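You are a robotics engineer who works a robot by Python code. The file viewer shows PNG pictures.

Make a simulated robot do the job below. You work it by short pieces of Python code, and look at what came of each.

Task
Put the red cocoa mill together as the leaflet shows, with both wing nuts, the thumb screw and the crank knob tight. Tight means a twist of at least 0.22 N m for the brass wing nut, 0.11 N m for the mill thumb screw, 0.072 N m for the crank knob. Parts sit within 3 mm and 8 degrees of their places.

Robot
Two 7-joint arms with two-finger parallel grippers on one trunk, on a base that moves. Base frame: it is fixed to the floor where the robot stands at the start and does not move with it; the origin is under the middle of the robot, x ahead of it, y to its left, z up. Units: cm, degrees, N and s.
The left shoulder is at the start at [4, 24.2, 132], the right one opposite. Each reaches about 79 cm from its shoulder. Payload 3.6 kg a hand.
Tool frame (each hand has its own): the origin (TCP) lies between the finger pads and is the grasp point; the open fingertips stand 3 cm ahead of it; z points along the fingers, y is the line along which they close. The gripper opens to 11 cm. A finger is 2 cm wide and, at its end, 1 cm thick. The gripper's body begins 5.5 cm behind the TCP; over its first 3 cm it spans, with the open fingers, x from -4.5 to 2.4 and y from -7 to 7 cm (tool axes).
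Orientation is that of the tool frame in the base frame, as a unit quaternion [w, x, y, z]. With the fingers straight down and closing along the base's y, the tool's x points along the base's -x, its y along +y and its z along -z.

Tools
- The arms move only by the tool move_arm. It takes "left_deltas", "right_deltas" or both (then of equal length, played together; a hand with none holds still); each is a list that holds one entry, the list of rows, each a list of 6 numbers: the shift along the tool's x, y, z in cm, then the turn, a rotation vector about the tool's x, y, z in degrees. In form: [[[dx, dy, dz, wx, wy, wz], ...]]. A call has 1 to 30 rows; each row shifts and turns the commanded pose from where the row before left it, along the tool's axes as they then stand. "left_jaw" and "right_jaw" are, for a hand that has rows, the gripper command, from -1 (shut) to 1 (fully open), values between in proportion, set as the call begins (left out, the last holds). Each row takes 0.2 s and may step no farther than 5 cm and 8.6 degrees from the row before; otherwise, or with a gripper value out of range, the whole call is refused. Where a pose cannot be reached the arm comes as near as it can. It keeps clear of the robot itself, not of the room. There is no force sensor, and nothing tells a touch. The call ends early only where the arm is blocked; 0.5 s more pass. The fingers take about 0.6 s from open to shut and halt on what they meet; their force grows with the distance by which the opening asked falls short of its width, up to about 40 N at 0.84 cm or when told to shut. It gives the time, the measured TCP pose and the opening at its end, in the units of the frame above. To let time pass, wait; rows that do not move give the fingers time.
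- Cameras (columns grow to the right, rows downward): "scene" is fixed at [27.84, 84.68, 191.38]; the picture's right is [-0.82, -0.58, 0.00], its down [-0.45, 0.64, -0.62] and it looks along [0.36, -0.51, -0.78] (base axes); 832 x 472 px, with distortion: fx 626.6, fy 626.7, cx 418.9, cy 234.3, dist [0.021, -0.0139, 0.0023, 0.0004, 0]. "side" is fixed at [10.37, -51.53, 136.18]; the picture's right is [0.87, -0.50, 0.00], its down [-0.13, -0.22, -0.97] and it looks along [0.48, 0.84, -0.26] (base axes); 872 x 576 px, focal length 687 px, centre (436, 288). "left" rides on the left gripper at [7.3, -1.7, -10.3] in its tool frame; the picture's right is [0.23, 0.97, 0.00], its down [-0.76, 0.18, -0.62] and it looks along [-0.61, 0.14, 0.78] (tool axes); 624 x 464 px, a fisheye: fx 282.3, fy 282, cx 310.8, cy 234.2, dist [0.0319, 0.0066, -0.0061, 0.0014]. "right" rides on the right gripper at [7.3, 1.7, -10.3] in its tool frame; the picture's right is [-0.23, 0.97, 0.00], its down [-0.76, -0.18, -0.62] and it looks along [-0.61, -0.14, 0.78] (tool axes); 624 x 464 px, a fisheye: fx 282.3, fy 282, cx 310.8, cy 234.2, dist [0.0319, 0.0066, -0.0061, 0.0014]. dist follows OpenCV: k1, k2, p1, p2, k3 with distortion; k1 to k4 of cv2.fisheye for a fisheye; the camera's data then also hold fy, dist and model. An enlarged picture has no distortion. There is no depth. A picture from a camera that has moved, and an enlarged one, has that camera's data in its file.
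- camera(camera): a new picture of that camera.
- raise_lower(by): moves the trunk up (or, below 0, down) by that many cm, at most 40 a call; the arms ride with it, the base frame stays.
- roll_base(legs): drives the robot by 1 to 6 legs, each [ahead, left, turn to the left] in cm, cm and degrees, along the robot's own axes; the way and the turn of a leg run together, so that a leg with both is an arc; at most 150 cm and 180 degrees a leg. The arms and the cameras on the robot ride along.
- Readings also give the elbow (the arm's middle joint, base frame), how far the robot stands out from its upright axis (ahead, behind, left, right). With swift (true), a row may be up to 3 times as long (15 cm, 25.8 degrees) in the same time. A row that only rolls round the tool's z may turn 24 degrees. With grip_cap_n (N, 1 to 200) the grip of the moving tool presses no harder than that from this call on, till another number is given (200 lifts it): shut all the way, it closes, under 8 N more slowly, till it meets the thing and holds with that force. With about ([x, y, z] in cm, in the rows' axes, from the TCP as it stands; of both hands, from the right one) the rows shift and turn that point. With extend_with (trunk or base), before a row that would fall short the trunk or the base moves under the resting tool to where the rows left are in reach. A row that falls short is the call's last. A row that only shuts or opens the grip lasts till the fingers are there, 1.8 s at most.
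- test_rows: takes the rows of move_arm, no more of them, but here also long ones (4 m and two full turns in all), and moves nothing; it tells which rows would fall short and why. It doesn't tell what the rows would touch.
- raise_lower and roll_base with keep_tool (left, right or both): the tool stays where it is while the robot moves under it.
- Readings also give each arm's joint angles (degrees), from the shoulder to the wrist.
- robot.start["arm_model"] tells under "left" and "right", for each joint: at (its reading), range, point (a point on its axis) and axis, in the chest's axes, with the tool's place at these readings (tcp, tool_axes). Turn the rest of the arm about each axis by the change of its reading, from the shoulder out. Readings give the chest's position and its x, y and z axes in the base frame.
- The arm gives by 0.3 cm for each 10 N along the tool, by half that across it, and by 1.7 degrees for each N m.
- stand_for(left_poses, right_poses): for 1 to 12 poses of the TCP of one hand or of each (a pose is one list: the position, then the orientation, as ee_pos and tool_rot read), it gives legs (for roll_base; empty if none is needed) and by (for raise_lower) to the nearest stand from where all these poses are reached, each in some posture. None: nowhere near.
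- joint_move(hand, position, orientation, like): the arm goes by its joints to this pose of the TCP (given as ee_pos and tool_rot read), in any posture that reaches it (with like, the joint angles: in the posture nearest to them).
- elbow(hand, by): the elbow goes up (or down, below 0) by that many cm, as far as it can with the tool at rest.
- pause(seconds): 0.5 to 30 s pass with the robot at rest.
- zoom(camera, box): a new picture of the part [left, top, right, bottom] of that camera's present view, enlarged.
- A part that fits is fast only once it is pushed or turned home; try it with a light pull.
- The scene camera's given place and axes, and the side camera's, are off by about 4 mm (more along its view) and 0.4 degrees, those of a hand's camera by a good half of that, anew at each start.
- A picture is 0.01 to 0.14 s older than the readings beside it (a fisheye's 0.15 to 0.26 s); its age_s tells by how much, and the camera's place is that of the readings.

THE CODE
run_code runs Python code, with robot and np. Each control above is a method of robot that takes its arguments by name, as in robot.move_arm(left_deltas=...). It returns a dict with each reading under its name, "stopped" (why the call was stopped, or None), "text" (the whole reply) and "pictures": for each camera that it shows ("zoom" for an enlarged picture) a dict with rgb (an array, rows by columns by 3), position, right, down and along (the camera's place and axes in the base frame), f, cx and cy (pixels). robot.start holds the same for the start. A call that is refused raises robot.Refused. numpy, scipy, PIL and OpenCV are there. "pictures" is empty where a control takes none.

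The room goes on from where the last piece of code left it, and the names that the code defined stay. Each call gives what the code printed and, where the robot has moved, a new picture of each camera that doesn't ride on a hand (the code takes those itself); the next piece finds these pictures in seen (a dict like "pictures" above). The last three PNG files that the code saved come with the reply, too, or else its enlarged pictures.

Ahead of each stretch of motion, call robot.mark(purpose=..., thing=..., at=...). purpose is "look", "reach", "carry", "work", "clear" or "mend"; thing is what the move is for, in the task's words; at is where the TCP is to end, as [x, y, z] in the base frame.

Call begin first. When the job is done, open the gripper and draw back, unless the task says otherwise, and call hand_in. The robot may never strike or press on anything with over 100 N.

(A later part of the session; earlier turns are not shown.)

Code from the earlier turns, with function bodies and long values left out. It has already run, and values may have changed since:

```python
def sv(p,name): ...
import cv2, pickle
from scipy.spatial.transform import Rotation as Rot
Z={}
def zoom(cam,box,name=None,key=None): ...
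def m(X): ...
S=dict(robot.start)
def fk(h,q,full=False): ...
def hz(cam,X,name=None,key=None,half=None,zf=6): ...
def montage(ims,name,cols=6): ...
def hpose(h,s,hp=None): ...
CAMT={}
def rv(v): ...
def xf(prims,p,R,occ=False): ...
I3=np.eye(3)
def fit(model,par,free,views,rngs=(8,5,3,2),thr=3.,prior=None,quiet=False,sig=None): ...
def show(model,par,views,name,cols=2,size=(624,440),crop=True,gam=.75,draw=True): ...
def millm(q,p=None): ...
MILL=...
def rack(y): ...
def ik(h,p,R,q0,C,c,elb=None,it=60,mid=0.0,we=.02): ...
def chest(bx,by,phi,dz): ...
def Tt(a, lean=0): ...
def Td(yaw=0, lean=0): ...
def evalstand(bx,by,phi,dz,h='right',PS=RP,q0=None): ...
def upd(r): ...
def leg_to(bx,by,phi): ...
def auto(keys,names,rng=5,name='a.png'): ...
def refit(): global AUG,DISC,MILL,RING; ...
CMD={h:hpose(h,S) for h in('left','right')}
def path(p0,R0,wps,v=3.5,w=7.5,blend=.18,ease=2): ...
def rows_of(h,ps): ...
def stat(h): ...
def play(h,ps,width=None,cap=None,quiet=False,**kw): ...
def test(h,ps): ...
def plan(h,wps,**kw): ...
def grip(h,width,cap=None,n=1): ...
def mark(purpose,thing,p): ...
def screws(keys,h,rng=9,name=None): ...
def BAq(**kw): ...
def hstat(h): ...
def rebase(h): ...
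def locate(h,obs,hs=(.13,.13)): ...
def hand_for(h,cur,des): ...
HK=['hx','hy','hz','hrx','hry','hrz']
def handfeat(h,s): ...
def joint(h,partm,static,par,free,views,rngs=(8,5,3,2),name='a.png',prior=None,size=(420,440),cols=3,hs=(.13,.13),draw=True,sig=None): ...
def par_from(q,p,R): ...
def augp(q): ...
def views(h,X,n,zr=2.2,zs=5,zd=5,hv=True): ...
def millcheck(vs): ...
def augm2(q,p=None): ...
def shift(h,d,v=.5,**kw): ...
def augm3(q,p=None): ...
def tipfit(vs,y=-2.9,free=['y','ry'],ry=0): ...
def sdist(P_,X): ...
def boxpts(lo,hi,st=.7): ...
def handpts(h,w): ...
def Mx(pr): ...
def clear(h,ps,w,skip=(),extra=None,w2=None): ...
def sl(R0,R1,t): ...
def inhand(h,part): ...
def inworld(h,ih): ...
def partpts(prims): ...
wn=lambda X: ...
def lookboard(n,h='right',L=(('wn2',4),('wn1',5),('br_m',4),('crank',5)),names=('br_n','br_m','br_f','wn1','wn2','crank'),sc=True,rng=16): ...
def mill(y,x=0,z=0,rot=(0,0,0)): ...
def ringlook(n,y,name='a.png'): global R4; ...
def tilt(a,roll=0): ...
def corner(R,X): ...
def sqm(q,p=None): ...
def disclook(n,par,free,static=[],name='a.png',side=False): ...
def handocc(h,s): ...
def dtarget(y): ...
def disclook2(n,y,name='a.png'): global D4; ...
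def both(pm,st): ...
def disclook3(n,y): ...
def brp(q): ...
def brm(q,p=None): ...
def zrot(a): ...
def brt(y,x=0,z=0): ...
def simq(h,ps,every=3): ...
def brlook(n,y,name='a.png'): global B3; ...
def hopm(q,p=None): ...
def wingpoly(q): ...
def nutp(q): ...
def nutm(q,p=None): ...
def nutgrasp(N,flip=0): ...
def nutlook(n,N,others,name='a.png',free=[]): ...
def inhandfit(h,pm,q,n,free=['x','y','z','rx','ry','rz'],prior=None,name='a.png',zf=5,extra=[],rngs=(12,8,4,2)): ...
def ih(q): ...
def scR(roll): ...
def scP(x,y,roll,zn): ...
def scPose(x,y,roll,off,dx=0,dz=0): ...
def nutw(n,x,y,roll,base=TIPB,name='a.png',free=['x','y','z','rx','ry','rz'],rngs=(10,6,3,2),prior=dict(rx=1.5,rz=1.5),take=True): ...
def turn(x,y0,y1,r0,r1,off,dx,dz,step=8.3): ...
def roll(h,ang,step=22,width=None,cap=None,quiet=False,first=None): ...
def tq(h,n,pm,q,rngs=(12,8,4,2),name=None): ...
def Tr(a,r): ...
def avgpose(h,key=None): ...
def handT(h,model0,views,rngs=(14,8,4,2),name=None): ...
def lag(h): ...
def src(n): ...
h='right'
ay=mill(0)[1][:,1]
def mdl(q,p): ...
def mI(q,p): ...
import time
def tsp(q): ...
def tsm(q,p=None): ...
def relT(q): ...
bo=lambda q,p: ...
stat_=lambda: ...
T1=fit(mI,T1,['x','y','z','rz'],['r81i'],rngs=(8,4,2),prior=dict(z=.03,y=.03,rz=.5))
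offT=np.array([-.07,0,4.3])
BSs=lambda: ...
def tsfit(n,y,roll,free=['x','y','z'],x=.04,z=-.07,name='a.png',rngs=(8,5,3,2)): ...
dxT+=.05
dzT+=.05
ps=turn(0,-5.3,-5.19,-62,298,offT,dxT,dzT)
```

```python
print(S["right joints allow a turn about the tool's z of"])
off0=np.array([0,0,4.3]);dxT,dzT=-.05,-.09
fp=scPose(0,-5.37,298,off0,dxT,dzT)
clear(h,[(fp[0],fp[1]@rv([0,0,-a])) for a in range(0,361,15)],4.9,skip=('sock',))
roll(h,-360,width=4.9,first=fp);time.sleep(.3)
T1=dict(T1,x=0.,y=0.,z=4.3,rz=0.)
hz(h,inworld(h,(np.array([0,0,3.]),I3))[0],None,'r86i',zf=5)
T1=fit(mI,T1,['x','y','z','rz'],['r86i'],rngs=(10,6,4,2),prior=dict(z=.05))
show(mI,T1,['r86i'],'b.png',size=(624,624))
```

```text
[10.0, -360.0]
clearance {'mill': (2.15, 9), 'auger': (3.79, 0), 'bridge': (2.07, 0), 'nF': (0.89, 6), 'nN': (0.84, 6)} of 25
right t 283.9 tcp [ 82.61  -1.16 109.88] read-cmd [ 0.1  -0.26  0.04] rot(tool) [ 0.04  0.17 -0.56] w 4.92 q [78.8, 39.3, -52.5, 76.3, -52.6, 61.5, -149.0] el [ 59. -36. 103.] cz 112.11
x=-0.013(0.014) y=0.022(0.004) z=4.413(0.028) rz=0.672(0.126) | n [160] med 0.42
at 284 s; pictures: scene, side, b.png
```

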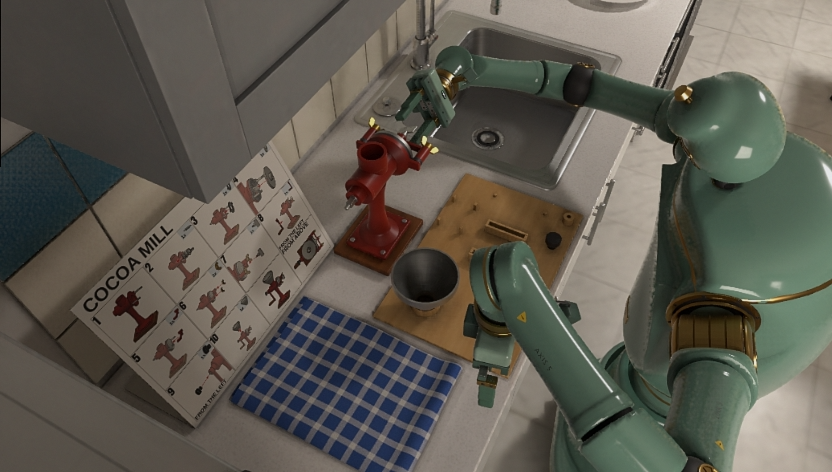

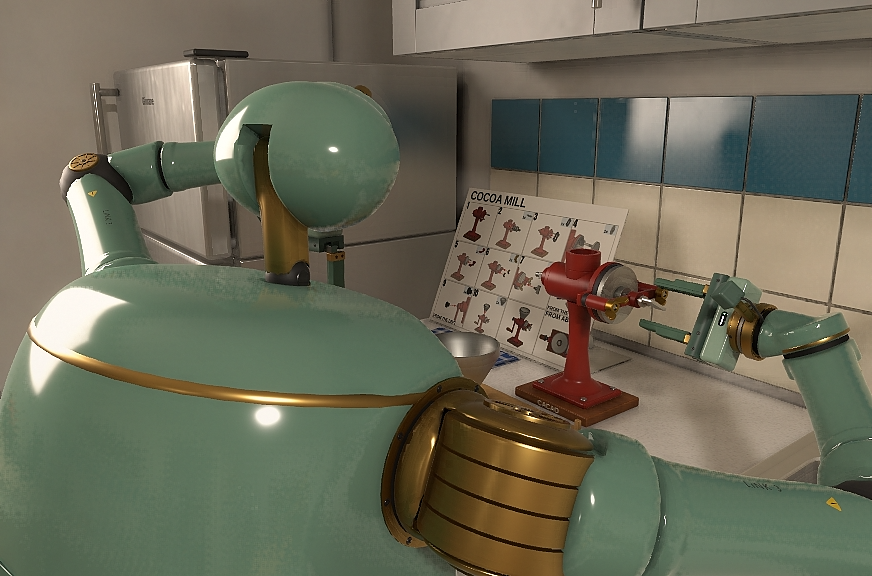

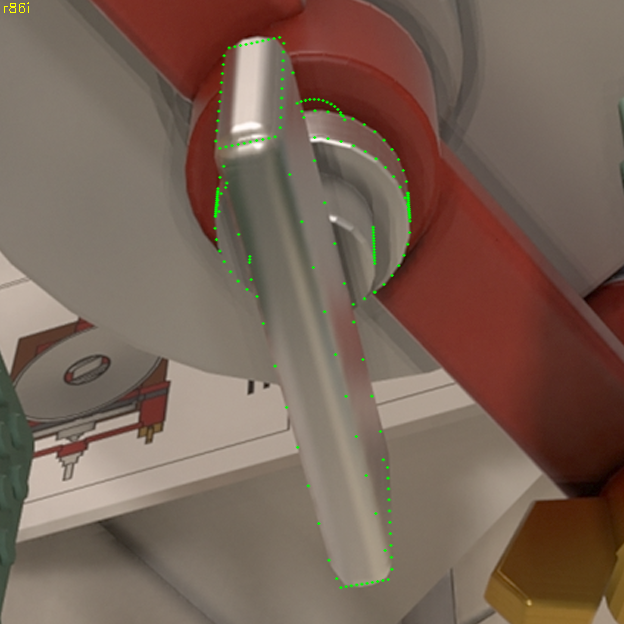

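```python
roll(h,360,width=0,first=scPose(0,-5.25,-62,off0,dxT,dzT));time.sleep(.2)
q=tsfit(87,-5.25,298,name=None)
p,R=CMD[h]
for a in(14,20,24,28): 
    print(a,robot.test_rows(right_deltas=[[[0,0,0,0,0,a/4]]*4])['text'][:200])
```

```text
right t 288.7 tcp [ 82.54  -1.09 110.  ] read-cmd [ 0.02 -0.31  0.16] rot(tool) [ 0.08 -0.02 -0.57] w 0.37 q [123.5, 37.8, -131.6, 76.1, 24.1, 63.5, 163.2] el [ 60. -35. 120.] cz 112.33
x=82.580(0.006) y=3.535(0.006) z=109.854(0.004) | n [113, 112] med 0.42
origin [ 0.028 -5.241 -0.077] tip [ 0.028 -3.926 -0.077] dir deg [0. 0.] roll -62.0
14 every row is in reach
20 every row is in reach
24 right hand would fall short: row 4 (row 4: joint 3, 7 at its end (1 is at the shoulder); short by 0.1 cm and 5.0 degrees; another posture of the arm reaches the last pose; with extend_with the robot l
28 right hand would fall short: row 4 (row 4: joint 3, 7 at its end (1 is at the shoulder); short by 0.1 cm and 6.0 degrees; another posture of the arm reaches the last pose; with extend_with the robot l
at 289 s; pictures: scene, side, 1027_zoom.png, 1029_zoom.png
```

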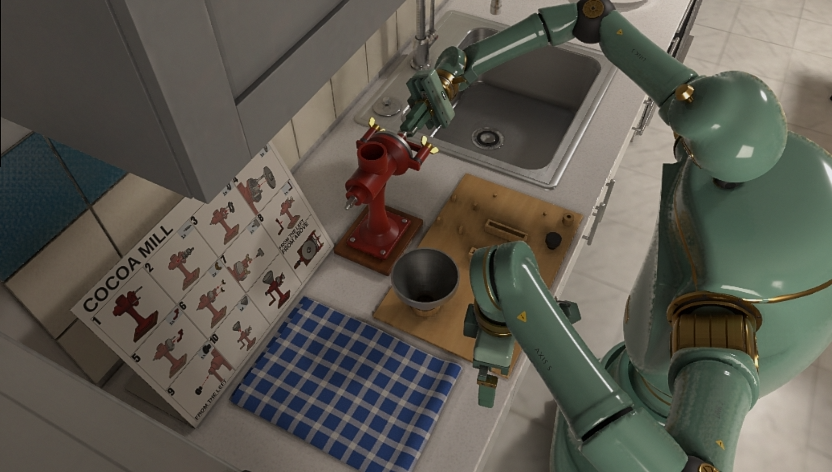

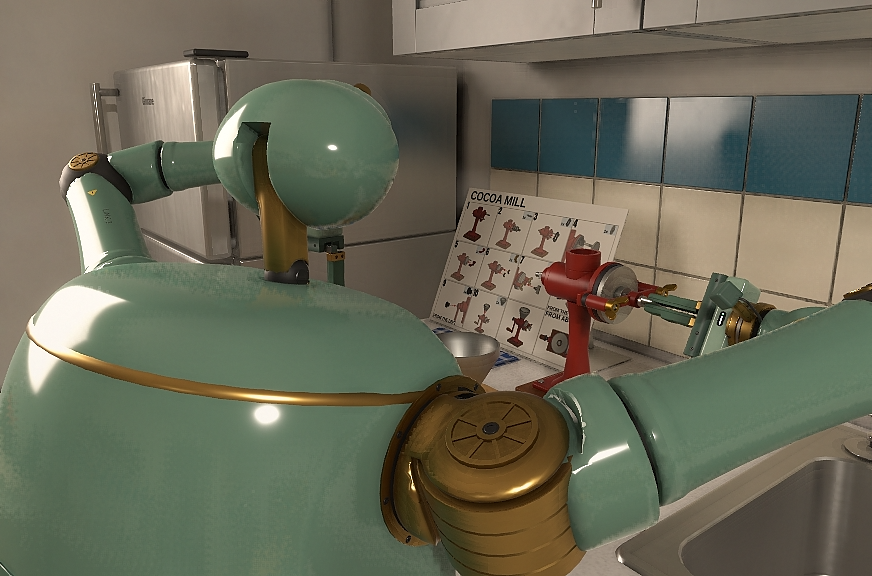

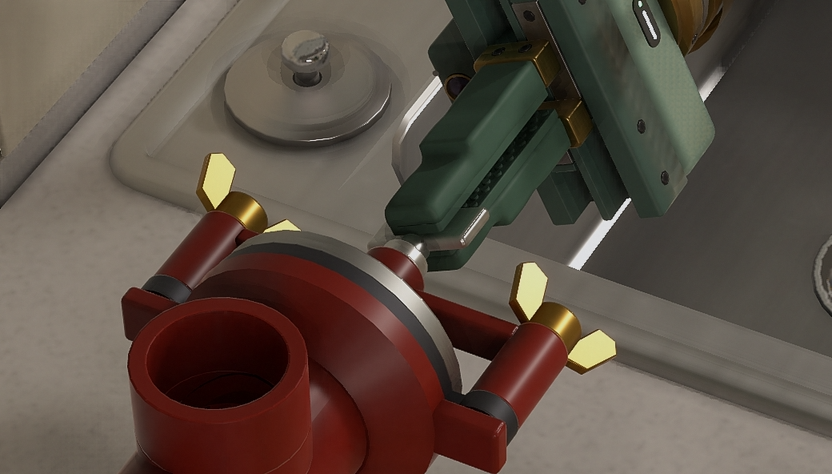

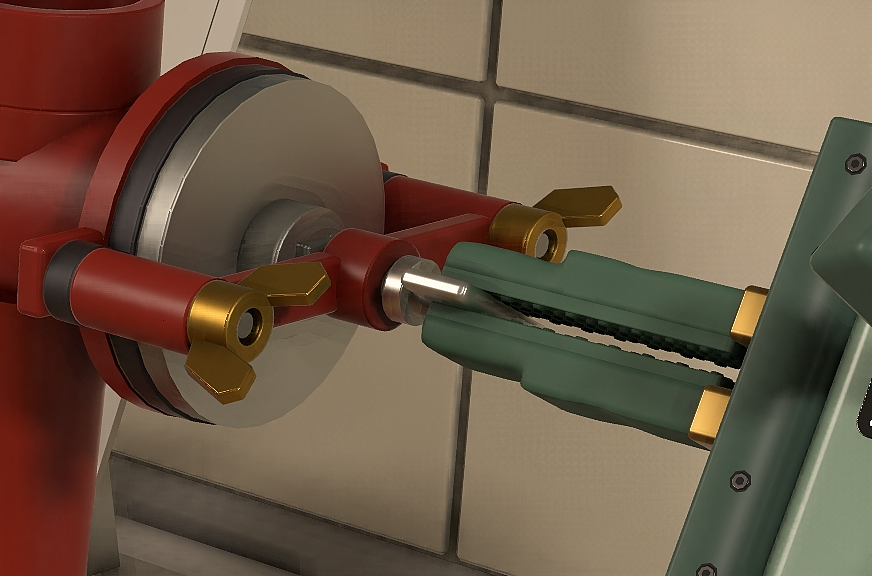

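```python
roll(h,-360,width=4.9,first=scPose(0,-5.2,298,off0,dxT,dzT),quiet=True)
roll(h,378,width=0,first=scPose(0,-5.1,-62,off0,dxT,dzT));time.sleep(.35);RL=316
def bg(key):
    r=robot.camera(camera=h)['pictures'][h];q=zoom(h,[130,20,490,290],None,key);q['S']={k:v for k,v in S.items() if k not in('pictures','arm_model','text')};return q
bg('r88b');sv(Z['r88b'],'b.png')
q=tsfit(88,-5.11,316)
```

```text
right t 299.0 tcp [ 82.51  -0.73 109.98] read-cmd [ 0.   -0.11  0.14] rot(tool) [-0.3  -0.08 -0.37] w 0.38 q [130.2, 32.2, -145.2, 76.9, 35.6, 70.1, 172.5] el [ 60. -33. 122.] cz 111.92
x=82.588(0.007) y=3.658(0.007) z=109.846(0.006) | n [80, 94] med 0.42
origin [ 0.036 -5.118 -0.085] tip [ 0.036 -3.803 -0.085] dir deg [0. 0.] roll -44.0
at 299 s; pictures: scene, side, b.png, a.png
```

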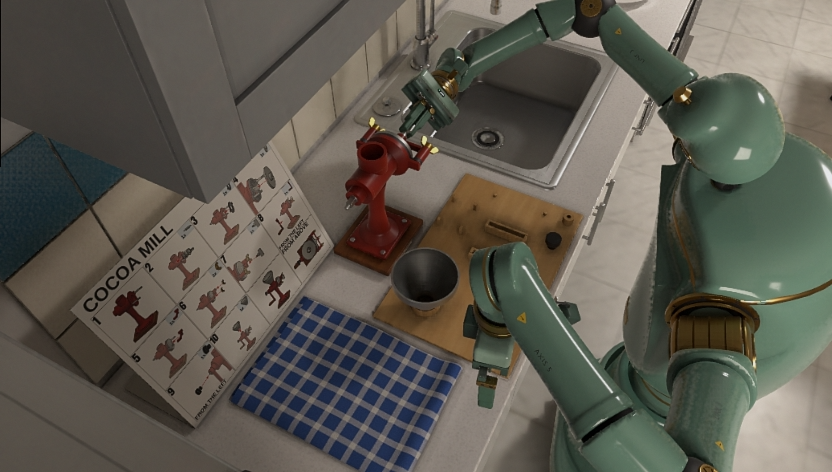

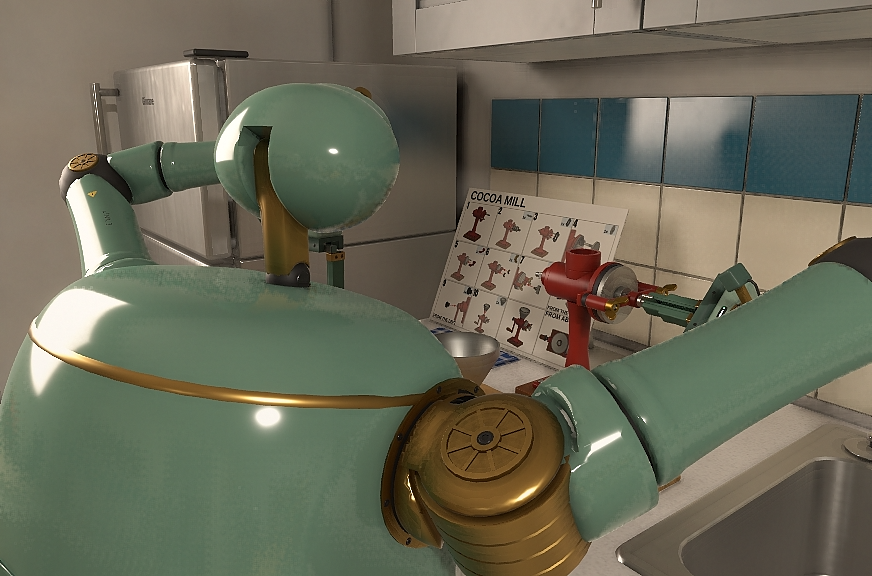

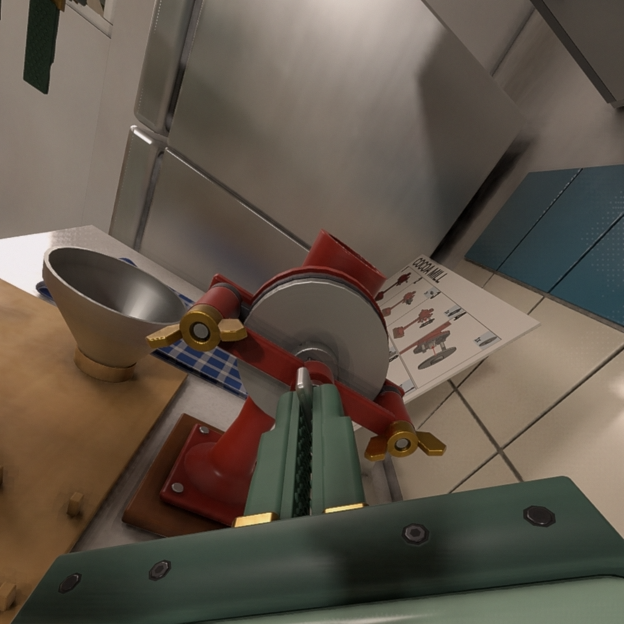

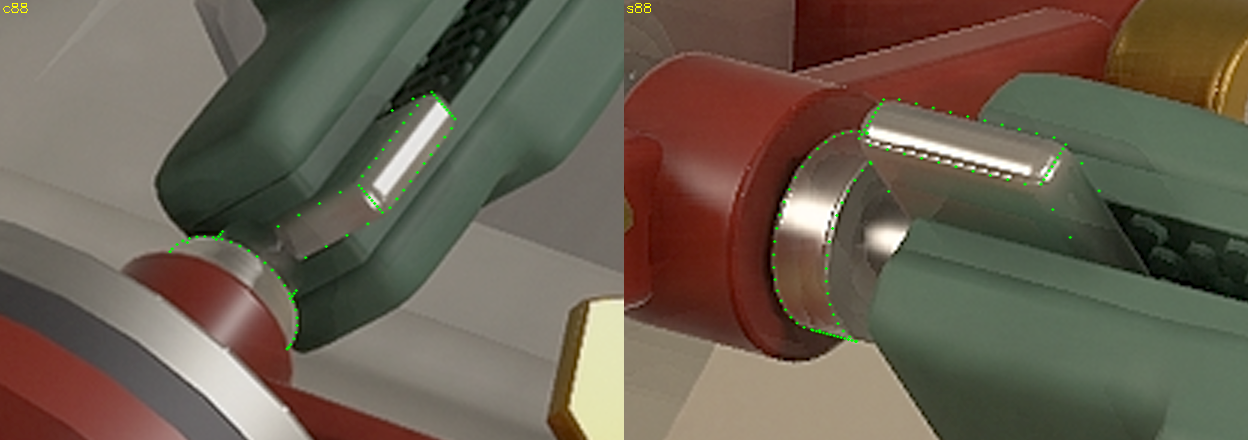

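```python
roll(h,-360,width=4.9,first=scPose(0,-5.1,316,off0,dxT,dzT),quiet=True)
roll(h,342,width=0,first=scPose(0,-5.0,-44,off0,dxT,dzT));time.sleep(.35);RL=298
bg('r89b')
q=tsfit(89,-5.0,298,free=['x','y','z','ry'])
def relrot(k1,k2,mask=None,h='right',dbg=None):
    a,b=Z[k1],Z[k2];g=lambda p:cv2.GaussianBlur(cv2.cvtColor(p['rgb'],cv2.COLOR_RGB2GRAY),(0,0),1.)
    A,B=g(a),g(b);P0=cv2.goodFeaturesToTrack(A,300,.01,6,mask=mask)
    P1,st,er=cv2.calcOpticalFlowPyrLK(A,B,P0,None,winSize=(21,21),maxLevel=3)
    P0=P0[st[:,0]==1,0];P1=P1[st[:,0]==1,0]
    def dirs(p,P_):
        A_=np.stack([p['right'],p['down'],p['along']],1)
        return np.c_[(P_[:,0]-p['cx'])/p['f'],(P_[:,1]-p['cy'])/p['f'],np.ones(len(P_))]
    d0,d1=dirs(a,P0),dirs(b,P1);d0/=np.linalg.norm(d0,axis=1)[:,None];d1/=np.linalg.norm(d1,axis=1)[:,None]
    Ct=CAMT[h][1] if 'Ct' not in a else a['Ct']
    return d0,d1,P0,P1
print({k:(np.round(v,3) if k not in('rgb','S') and not isinstance(k,tuple) and not isinstance(v,str) else '') for k,v in Z['r88b'].items()})
print(CAMT['right'])
```

```text
right t 308.9 tcp [ 82.51  -0.68 109.96] read-cmd [-0.   -0.16  0.12] rot(tool) [ 0.02 -0.01 -0.91] w 0.39 q [124.2, 37.3, -132.2, 76.4, 25.1, 63.5, 162.5] el [ 60. -35. 120.] cz 111.97
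x=82.575(0.007) y=3.778(0.007) z=109.855(0.004) ry=-1.646(0.243) | n [83, 114] med 0.34
origin [ 0.024 -4.997 -0.076] tip [ 0.024 -3.682 -0.076] dir deg [ 0. -0.] roll -63.6
{'position': array([ 79.31,  -0.95, 116.34]), 'right': array([0.848, 0.107, 0.519]), 'down': array([ 0.481, -0.565, -0.67 ]), 'along': array([ 0.222,  0.818, -0.531]), 'f': np.float64(338.6), 'cx': np.float64(313.7), 'cy': np.float64(459.2), 'age_s': np.float64(0.178), 'rgb': '', 'cam': '', 'S': ''}
(array([  7.265,   1.624, -10.629]), array([[-0.225, -0.762, -0.607],
       [ 0.974, -0.178, -0.137],
       [-0.003, -0.622,  0.783]]))
at 309 s; pictures: scene, side, a.png
```

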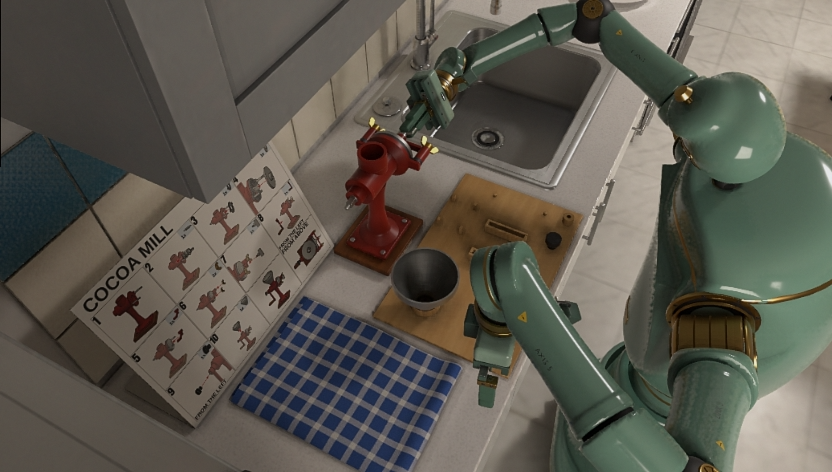

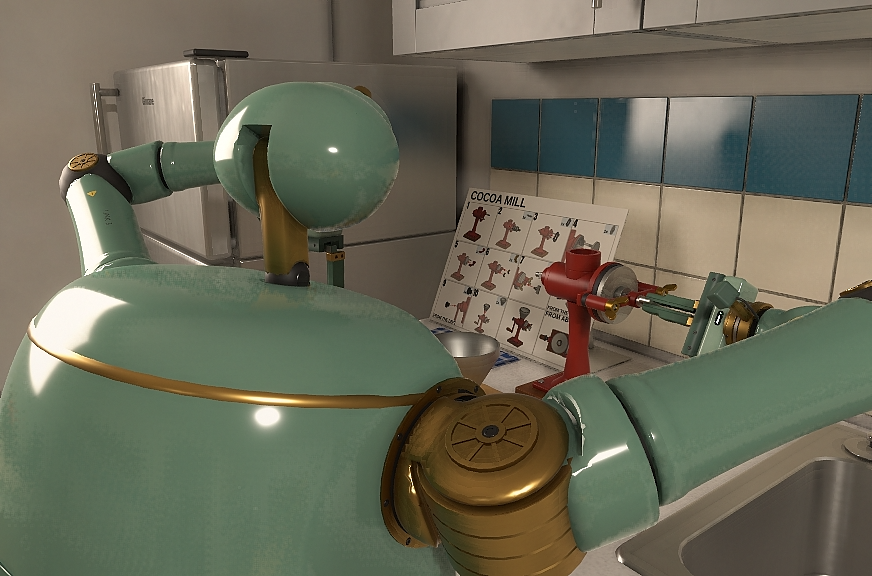

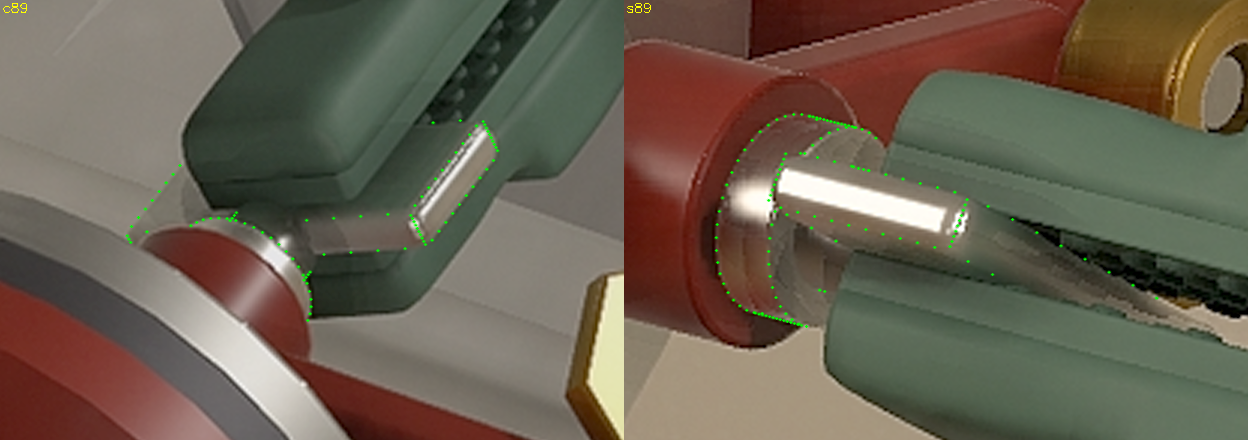

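```python
def camfit(key,pr,rngs=(10,6,3,2),name=None,h='right'):
    s=Z[key]['S'];hp_,hR=hpose(h,s)
    def model(q,p):
        d=np.array([q[k] for k in HK]);D=rv(d[3:]);return xf(pr,hp_-D.T@(hp_+d[:3]),D.T)
    q=fit(model,{k:0. for k in HK},HK,[key],rngs=rngs)
    if name: show(model,q,[key],name,size=(624,624))
    d=np.array([q[k] for k in HK]);return hp_+d[:3],rv(d[3:])@hR
pr=stat_()+millm(MILL)
for k,rl,nm in(('r88b',316,'a.png'),('r89b',298,'b.png'),('r81',-62,None)):
    p,R=camfit(k,pr,name=nm);print(k,np.degrees(Rot.from_matrix(scR(rl).T@R).as_rotvec()).round(2),m(p).round(2))
hz(h,inworld(h,(np.array([0,0,3.]),I3))[0],None,'r89i',zf=5)
T1=fit(mI,dict(T1,x=0,y=0,z=4.35,rz=0),['x','y','z','rz'],['r89i'],rngs=(8,4,2),prior=dict(z=.03,y=.01))
show(mI,T1,['r89i'],'c.png',size=(624,624))
```

```text
hx=0.049(0.013) hy=0.035(0.013) hz=-0.107(0.010) hrx=0.103(0.061) hry=-0.481(0.066) hrz=0.205(0.120) | n [1022] med 0.47
r88b [-0.18  0.09 -0.86] [ 82.57  -0.7  109.87]
hx=-0.076(0.019) hy=0.089(0.022) hz=0.192(0.014) hrx=-0.953(0.078) hry=-1.990(0.082) hrz=-0.899(0.196) | n [703] med 0.65
r89b [ 0.67 -1.36 -2.76] [ 82.45  -0.58 110.15]
hx=-0.014(0.009) hy=0.007(0.009) hz=-0.025(0.006) hrx=0.198(0.029) hry=0.065(0.030) hrz=-0.105(0.070) | n [697] med 0.52
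r81 [-0.04  0.15 -0.25] [ 82.72  -3.06 109.95]
x=0.002(0.015) y=-0.027(0.009) z=4.344(0.033) rz=1.879(0.319) | n [54] med 0.62
at 309 s; pictures: a.png, b.png, c.png
```

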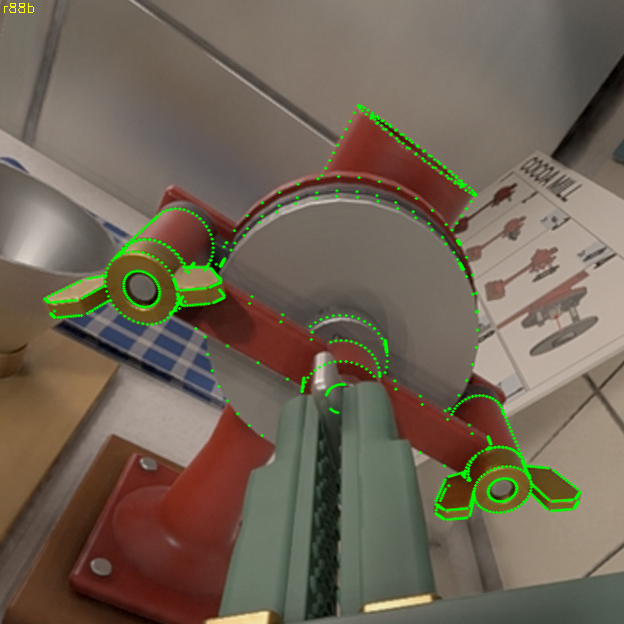

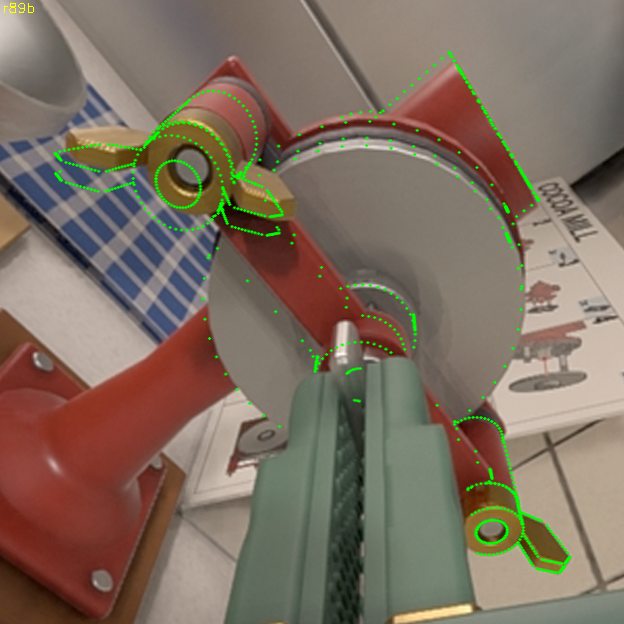

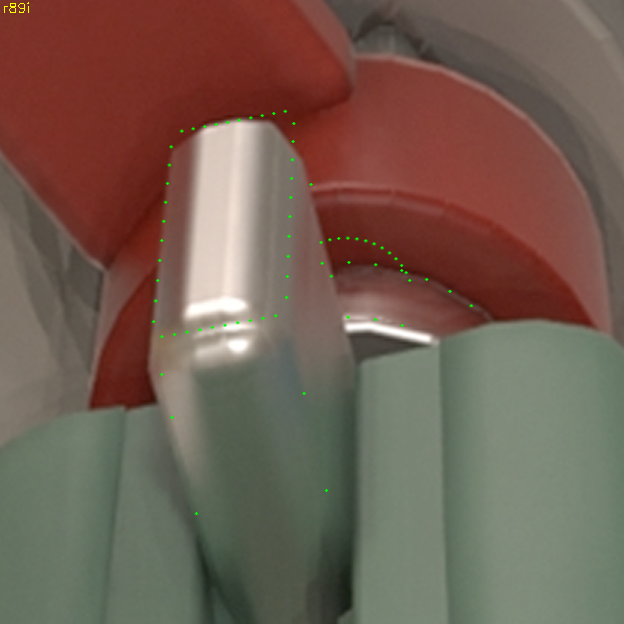

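```python
r=robot.camera(camera=h);print(r['clock'],r['pictures'][h]['age_s'],r['right_joint angles'],r['right_tool_rot'],S['right_tool_rot'])
bg('r89c')
p,R=camfit('r89c',pr,name='a.png');print(np.degrees(Rot.from_matrix(scR(298).T@R).as_rotvec()).round(2),m(p).round(2))
montage([Z['r89b']['rgb'],Z['r89c']['rgb']],'b.png',2)
for k in('r89b','r89c','r88b'): print(k,Z[k]['age_s'],Z[k]['cx'],Z[k]['cy'],Z[k]['f'],Z[k]['along'])
```

```text
Traceback (most recent call last):
  File "code142", line 2, in <module>
    r=robot.camera(camera=h);print(r['clock'],r['pictures'][h]['age_s'],r['right_joint angles'],r['right_tool_rot'],S['right_tool_rot'])
                                   ~^^^^^^^^^
KeyError: 'clock'
at 309 s; pictures: none, as the robot has not moved
```

```python
print(r.keys(),r['text'][:600])
bg('r89c')
p,R=camfit('r89c',pr,name='a.png');print(np.degrees(Rot.from_matrix(scR(298).T@R).as_rotvec()).round(2),m(p).round(2))
montage([Z['r89b']['rgb'],Z['r89c']['rgb']],'b.png',2)
for k in('r89b','r89c','r88b'): print(k,Z[k]['age_s'],Z[k]['cx'],Z[k]['cy'],Z[k]['f'],Z[k]['along'])
```

```text
dict_keys(['stopped', 'text', 'taken', 'pictures']) taken
hx=-0.088(0.020) hy=0.101(0.023) hz=0.191(0.014) hrx=-0.955(0.079) hry=-2.008(0.084) hrz=-1.027(0.201) | n [707] med 0.66
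[ 0.61 -1.48 -2.78] [ 82.44  -0.57 110.15]
r89b 0.186 313.7 459.2 338.6 [ 0.368  0.838 -0.403]
r89c 0.186 313.7 459.2 338.6 [ 0.368  0.838 -0.403]
r88b 0.178 313.7 459.2 338.6 [ 0.222  0.818 -0.531]
at 309 s; pictures: a.png, b.png
```

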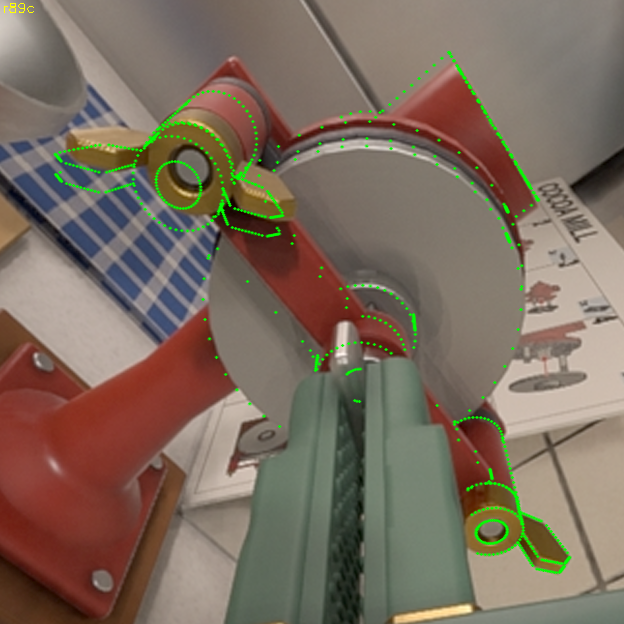

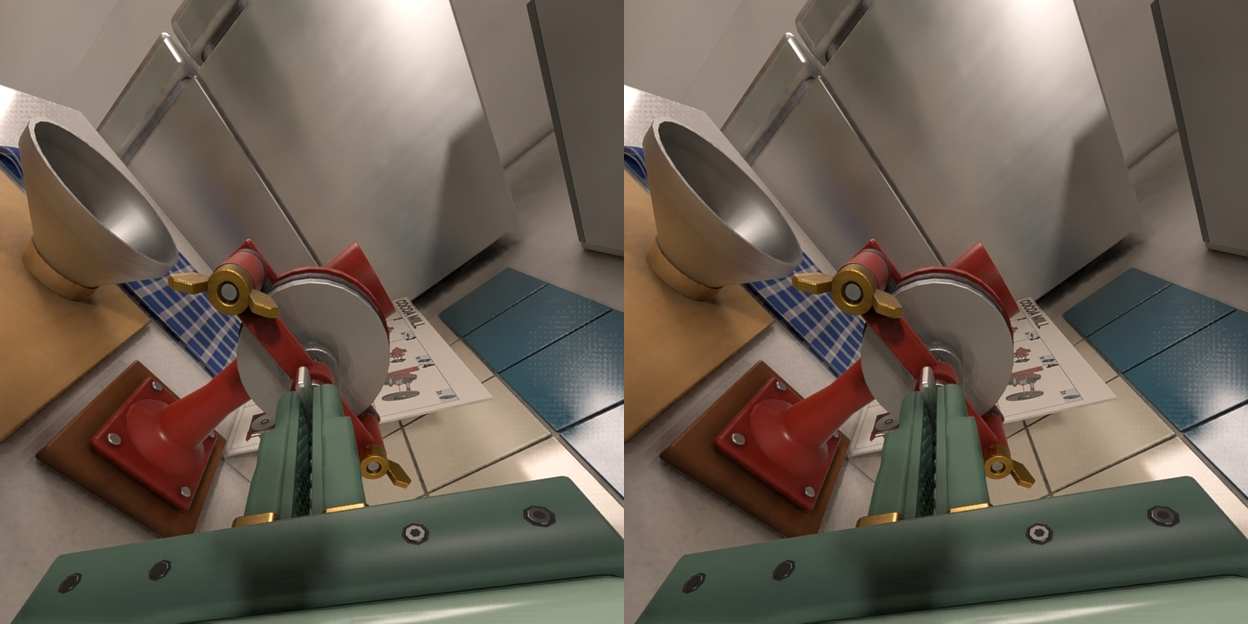

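```python
def rest(): 
    upd(robot.pause(seconds=.5))
rest();stat(h)
bg('r89c')
p,R=camfit('r89c',pr,name='a.png');print(np.degrees(Rot.from_matrix(scR(298).T@R).as_rotvec()).round(2),m(p).round(2))
hz(h,inworld(h,(np.array([0,0,3.]),I3))[0],None,'r89i',zf=5)
T1=fit(mI,dict(T1,x=0,y=0,z=4.35,rz=0),['x','y','z','rz'],['r89i'],rngs=(8,4,2),prior=dict(z=.03,y=.01))
q=tsfit(89,-5.0,298,free=['x','y','z','ry'],name='b.png')
```

```text
right t 309.4 tcp [ 82.51  -0.68 109.96] read-cmd [-0.   -0.16  0.12] rot(tool) [ 0.02 -0.01 -0.91] w 0.39 q [124.1, 37.3, -132.2, 76.4, 25.1, 63.4, 162.5] el [ 60. -35. 120.] cz 111.96
hx=0.042(0.011) hy=0.061(0.014) hz=-0.094(0.009) hrx=0.105(0.058) hry=0.238(0.052) hrz=-0.041(0.102) | n [877] med 0.33
[-0.12  0.02 -0.69] [ 82.56  -0.63 109.87]
x=0.000(0.014) y=-0.021(0.009) z=4.348(0.030) rz=1.594(0.309) | n [55] med 0.51
x=82.580(0.007) y=3.779(0.006) z=109.854(0.004) ry=-0.814(0.228) | n [79, 120] med 0.32
origin [ 0.028 -4.996 -0.077] tip [ 0.028 -3.681 -0.077] dir deg [ 0. -0.] roll -62.8
at 309 s; pictures: scene, side, a.png, b.png
```

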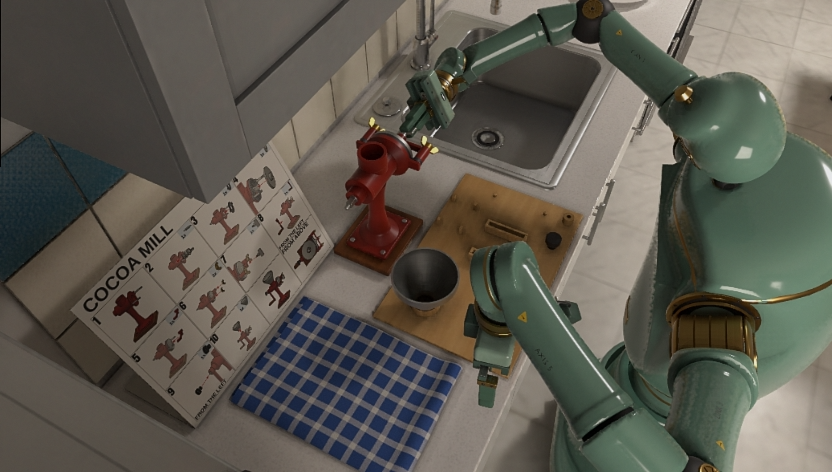

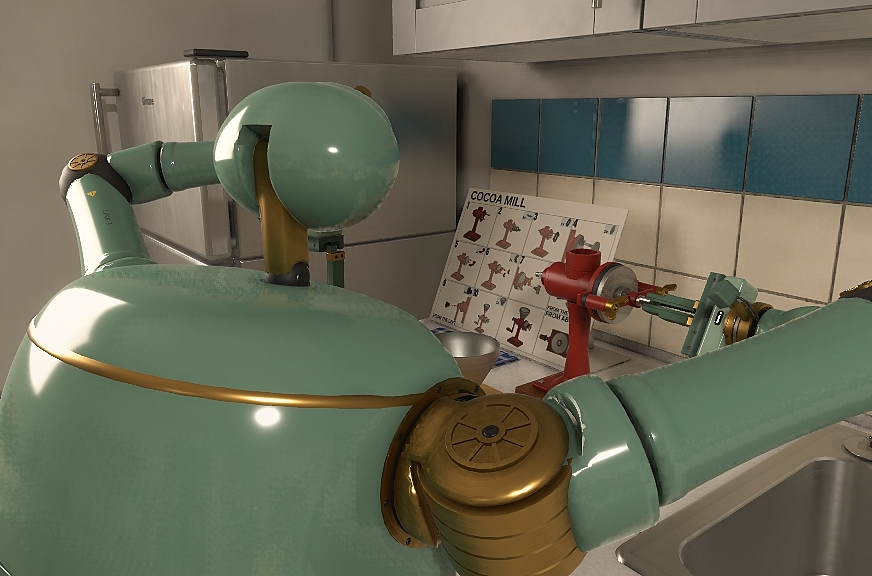

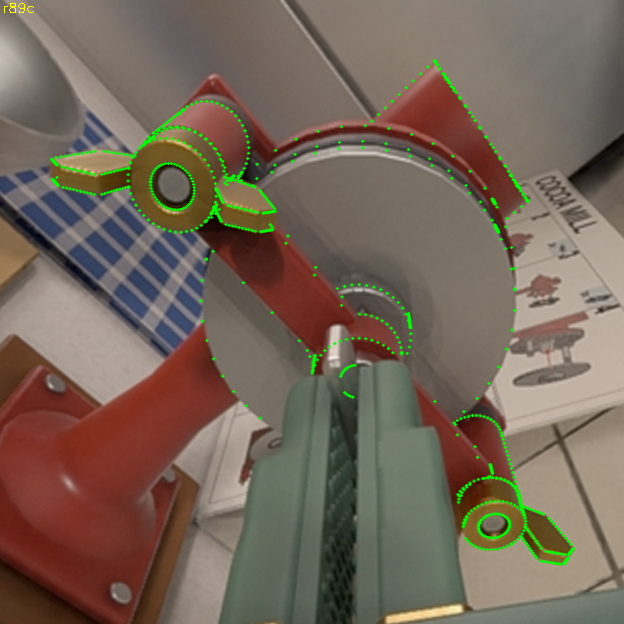

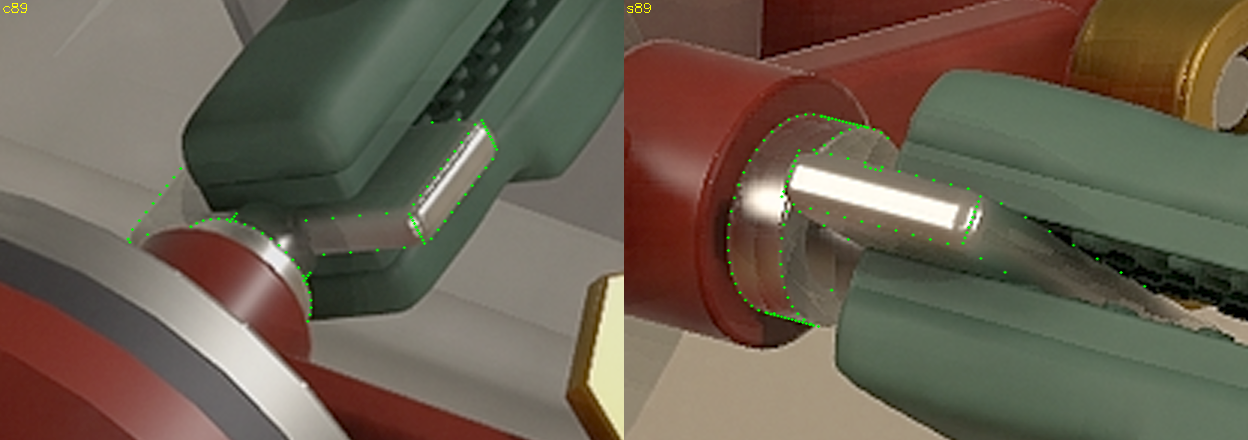

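```python
def tstep(a,n):
    global RL
    roll(h,a,step=5);RL+=a;rest()
    bg(f'r{n}b');hz(h,mill(-3)[0],None,f'r{n}z',zf=3.2)
    o=[]
    for k in(f'r{n}b',f'r{n}z'):
        p,R=camfit(k,pr);o.append(np.degrees(Rot.from_matrix(scR(RL).T@R).as_rotvec()).round(2))
    C=np.array(S['chest axes']).T;l3=np.degrees(Rot.from_matrix(CMD[h][1].T@C@fk(h,S[h+'_joint angles'])[1]).as_rotvec())[2]
    print('RL',RL,o,'read %.2f fk %.2f'%(lag(h),l3))
    hz(h,inworld(h,(np.array([0,0,3.]),I3))[0],None,f'r{n}i',zf=5)
    fit(mI,dict(T1,rz=1.),['x','y','z','rz'],[f'r{n}i'],rngs=(8,4,2),prior=dict(z=.03,y=.01))
    return tsfit(n,-4.99,RL,free=['x','y','z','ry'],name='b.png')
hz(h,mill(-3)[0],None,'r89z',zf=3.2);p,R=camfit('r89z',pr);print(np.degrees(Rot.from_matrix(scR(298).T@R).as_rotvec()).round(2))
q=tstep(10,90)
```

```text
hx=0.029(0.006) hy=0.082(0.007) hz=-0.104(0.005) hrx=0.149(0.034) hry=0.190(0.027) hrz=-0.053(0.054) | n [806] med 0.51
[-0.16  0.03 -0.74]
right t 310.3 tcp [ 82.52  -0.68 109.96] read-cmd [ 0.01 -0.16  0.12] rot(tool) [ 0.01 -0.1  -2.22] w 0.61 q [126.4, 35.8, -136.5, 76.6, 28.6, 65.3, 168.4] el [ 60. -34. 121.] cz 112.09
hx=0.041(0.011) hy=0.063(0.013) hz=-0.110(0.009) hrx=0.091(0.058) hry=0.118(0.057) hrz=0.015(0.106) | n [966] med 0.39
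hx=0.030(0.006) hy=0.081(0.006) hz=-0.111(0.005) hrx=0.107(0.029) hry=0.099(0.029) hrz=0.035(0.053) | n [846] med 0.52
RL 308 [array([-0.07, -0.02, -2.11]), array([-0.07,  0.  , -2.13])] read -2.22 fk -2.34
x=0.001(0.014) y=-0.022(0.006) z=4.350(0.028) rz=3.426(0.227) | n [41] med 0.44
x=82.584(0.009) y=3.786(0.007) z=109.857(0.006) ry=-0.869(0.261) | n [67, 77] med 0.36
origin [ 0.032 -4.989 -0.074] tip [ 0.032 -3.674 -0.074] dir deg [ 0. -0.] roll -52.9
at 311 s; pictures: scene, side, b.png
```

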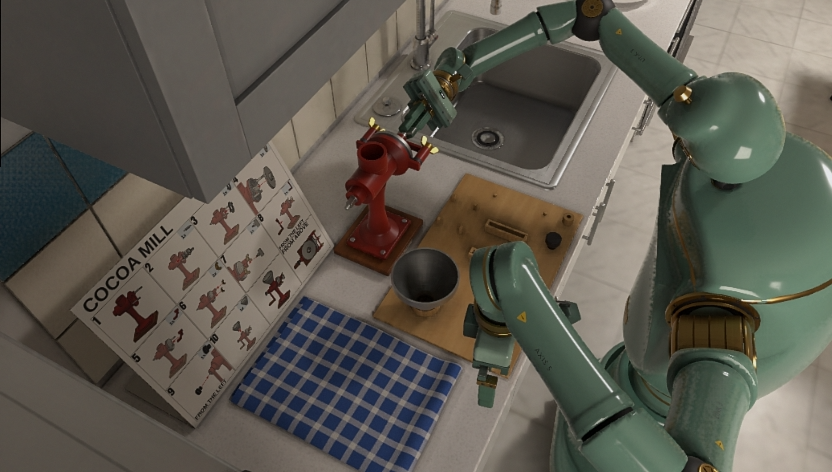

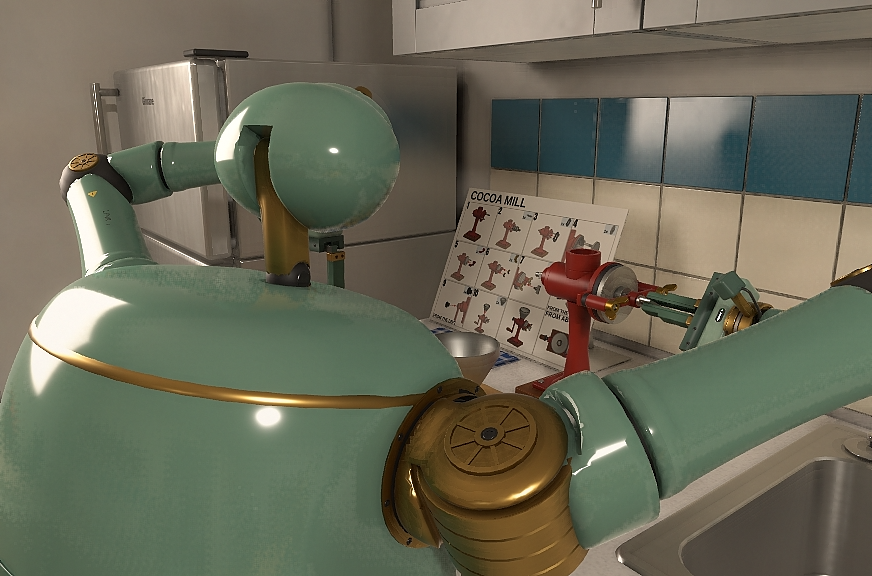

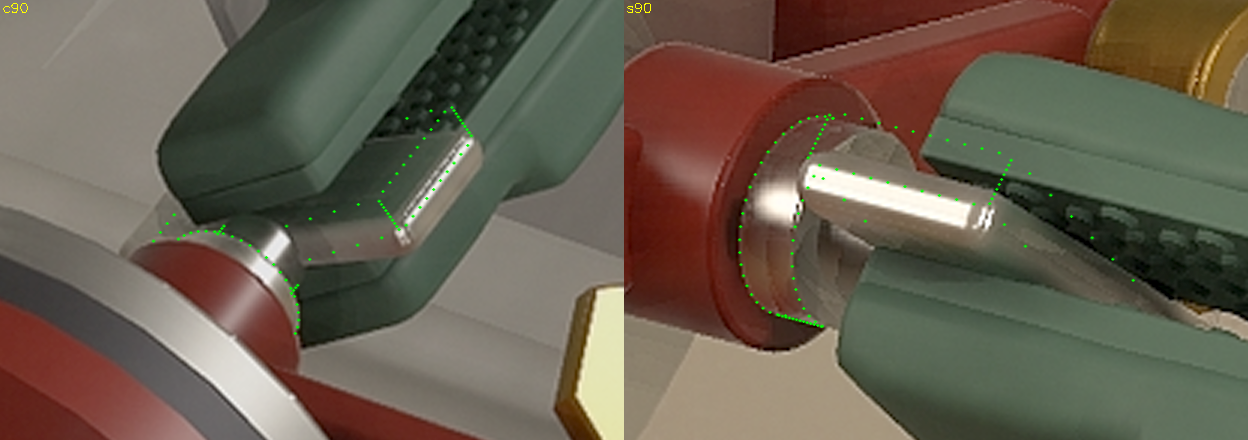

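```python
mark('clear','mill thumb screw',CMD[h][0]-6*ay)
grip(h,4.5,n=2);rest()
hz(h,mill(-3)[0],None,'r91z',zf=3.2);p,R=camfit('r91z',pr);print(np.degrees(Rot.from_matrix(scR(308).T@R).as_rotvec()).round(2))
TSON=tsfit(91,-4.99,299,free=['x','y','z','ry'],name='b.png')
sv(Z['s91'],'a.png')
am=robot.start['arm_model']
for k in('left','right'):
    print(k,am[k].keys() if hasattr(am[k],'keys') else type(am[k]))
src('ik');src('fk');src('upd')
```

```text
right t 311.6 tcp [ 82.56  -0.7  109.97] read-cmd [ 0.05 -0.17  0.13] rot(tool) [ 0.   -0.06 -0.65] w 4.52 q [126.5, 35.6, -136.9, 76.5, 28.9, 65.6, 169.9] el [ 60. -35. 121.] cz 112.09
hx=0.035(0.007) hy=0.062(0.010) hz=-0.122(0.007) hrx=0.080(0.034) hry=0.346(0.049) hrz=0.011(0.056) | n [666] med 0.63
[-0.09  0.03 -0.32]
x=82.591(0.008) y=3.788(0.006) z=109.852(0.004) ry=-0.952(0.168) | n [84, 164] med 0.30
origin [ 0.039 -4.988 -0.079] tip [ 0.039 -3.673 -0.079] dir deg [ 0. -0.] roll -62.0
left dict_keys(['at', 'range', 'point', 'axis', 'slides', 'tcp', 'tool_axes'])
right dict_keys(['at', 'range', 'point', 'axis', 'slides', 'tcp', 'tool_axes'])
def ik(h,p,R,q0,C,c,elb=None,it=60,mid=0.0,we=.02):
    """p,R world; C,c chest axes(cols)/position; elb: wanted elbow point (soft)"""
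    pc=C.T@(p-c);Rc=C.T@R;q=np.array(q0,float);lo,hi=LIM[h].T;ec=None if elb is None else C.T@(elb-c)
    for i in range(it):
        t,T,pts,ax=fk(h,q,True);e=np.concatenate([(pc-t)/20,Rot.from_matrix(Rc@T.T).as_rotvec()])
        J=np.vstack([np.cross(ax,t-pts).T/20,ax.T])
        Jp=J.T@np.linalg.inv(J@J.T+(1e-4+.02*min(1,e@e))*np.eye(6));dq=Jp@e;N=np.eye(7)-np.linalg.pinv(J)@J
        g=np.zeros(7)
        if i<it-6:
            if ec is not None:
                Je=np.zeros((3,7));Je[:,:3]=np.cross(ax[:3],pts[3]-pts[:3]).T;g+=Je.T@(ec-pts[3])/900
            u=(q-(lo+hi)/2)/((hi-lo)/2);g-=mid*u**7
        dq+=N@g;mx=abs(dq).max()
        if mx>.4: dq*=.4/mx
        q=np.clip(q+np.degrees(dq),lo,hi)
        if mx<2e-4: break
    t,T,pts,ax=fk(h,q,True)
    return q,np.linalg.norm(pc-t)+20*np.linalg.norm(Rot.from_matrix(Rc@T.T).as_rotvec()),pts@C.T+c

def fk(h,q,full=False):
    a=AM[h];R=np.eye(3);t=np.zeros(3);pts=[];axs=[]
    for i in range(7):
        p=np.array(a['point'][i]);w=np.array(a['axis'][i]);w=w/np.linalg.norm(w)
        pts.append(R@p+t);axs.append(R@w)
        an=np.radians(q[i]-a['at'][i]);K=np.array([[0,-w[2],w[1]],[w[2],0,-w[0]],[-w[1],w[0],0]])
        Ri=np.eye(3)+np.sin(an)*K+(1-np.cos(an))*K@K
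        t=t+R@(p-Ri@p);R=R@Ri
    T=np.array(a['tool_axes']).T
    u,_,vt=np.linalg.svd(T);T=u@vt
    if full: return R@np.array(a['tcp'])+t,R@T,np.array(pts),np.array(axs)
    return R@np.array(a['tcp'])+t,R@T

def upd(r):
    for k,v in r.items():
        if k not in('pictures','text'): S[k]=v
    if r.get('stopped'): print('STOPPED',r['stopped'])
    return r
at 312 s; pictures: scene, side, b.png, a.png
```

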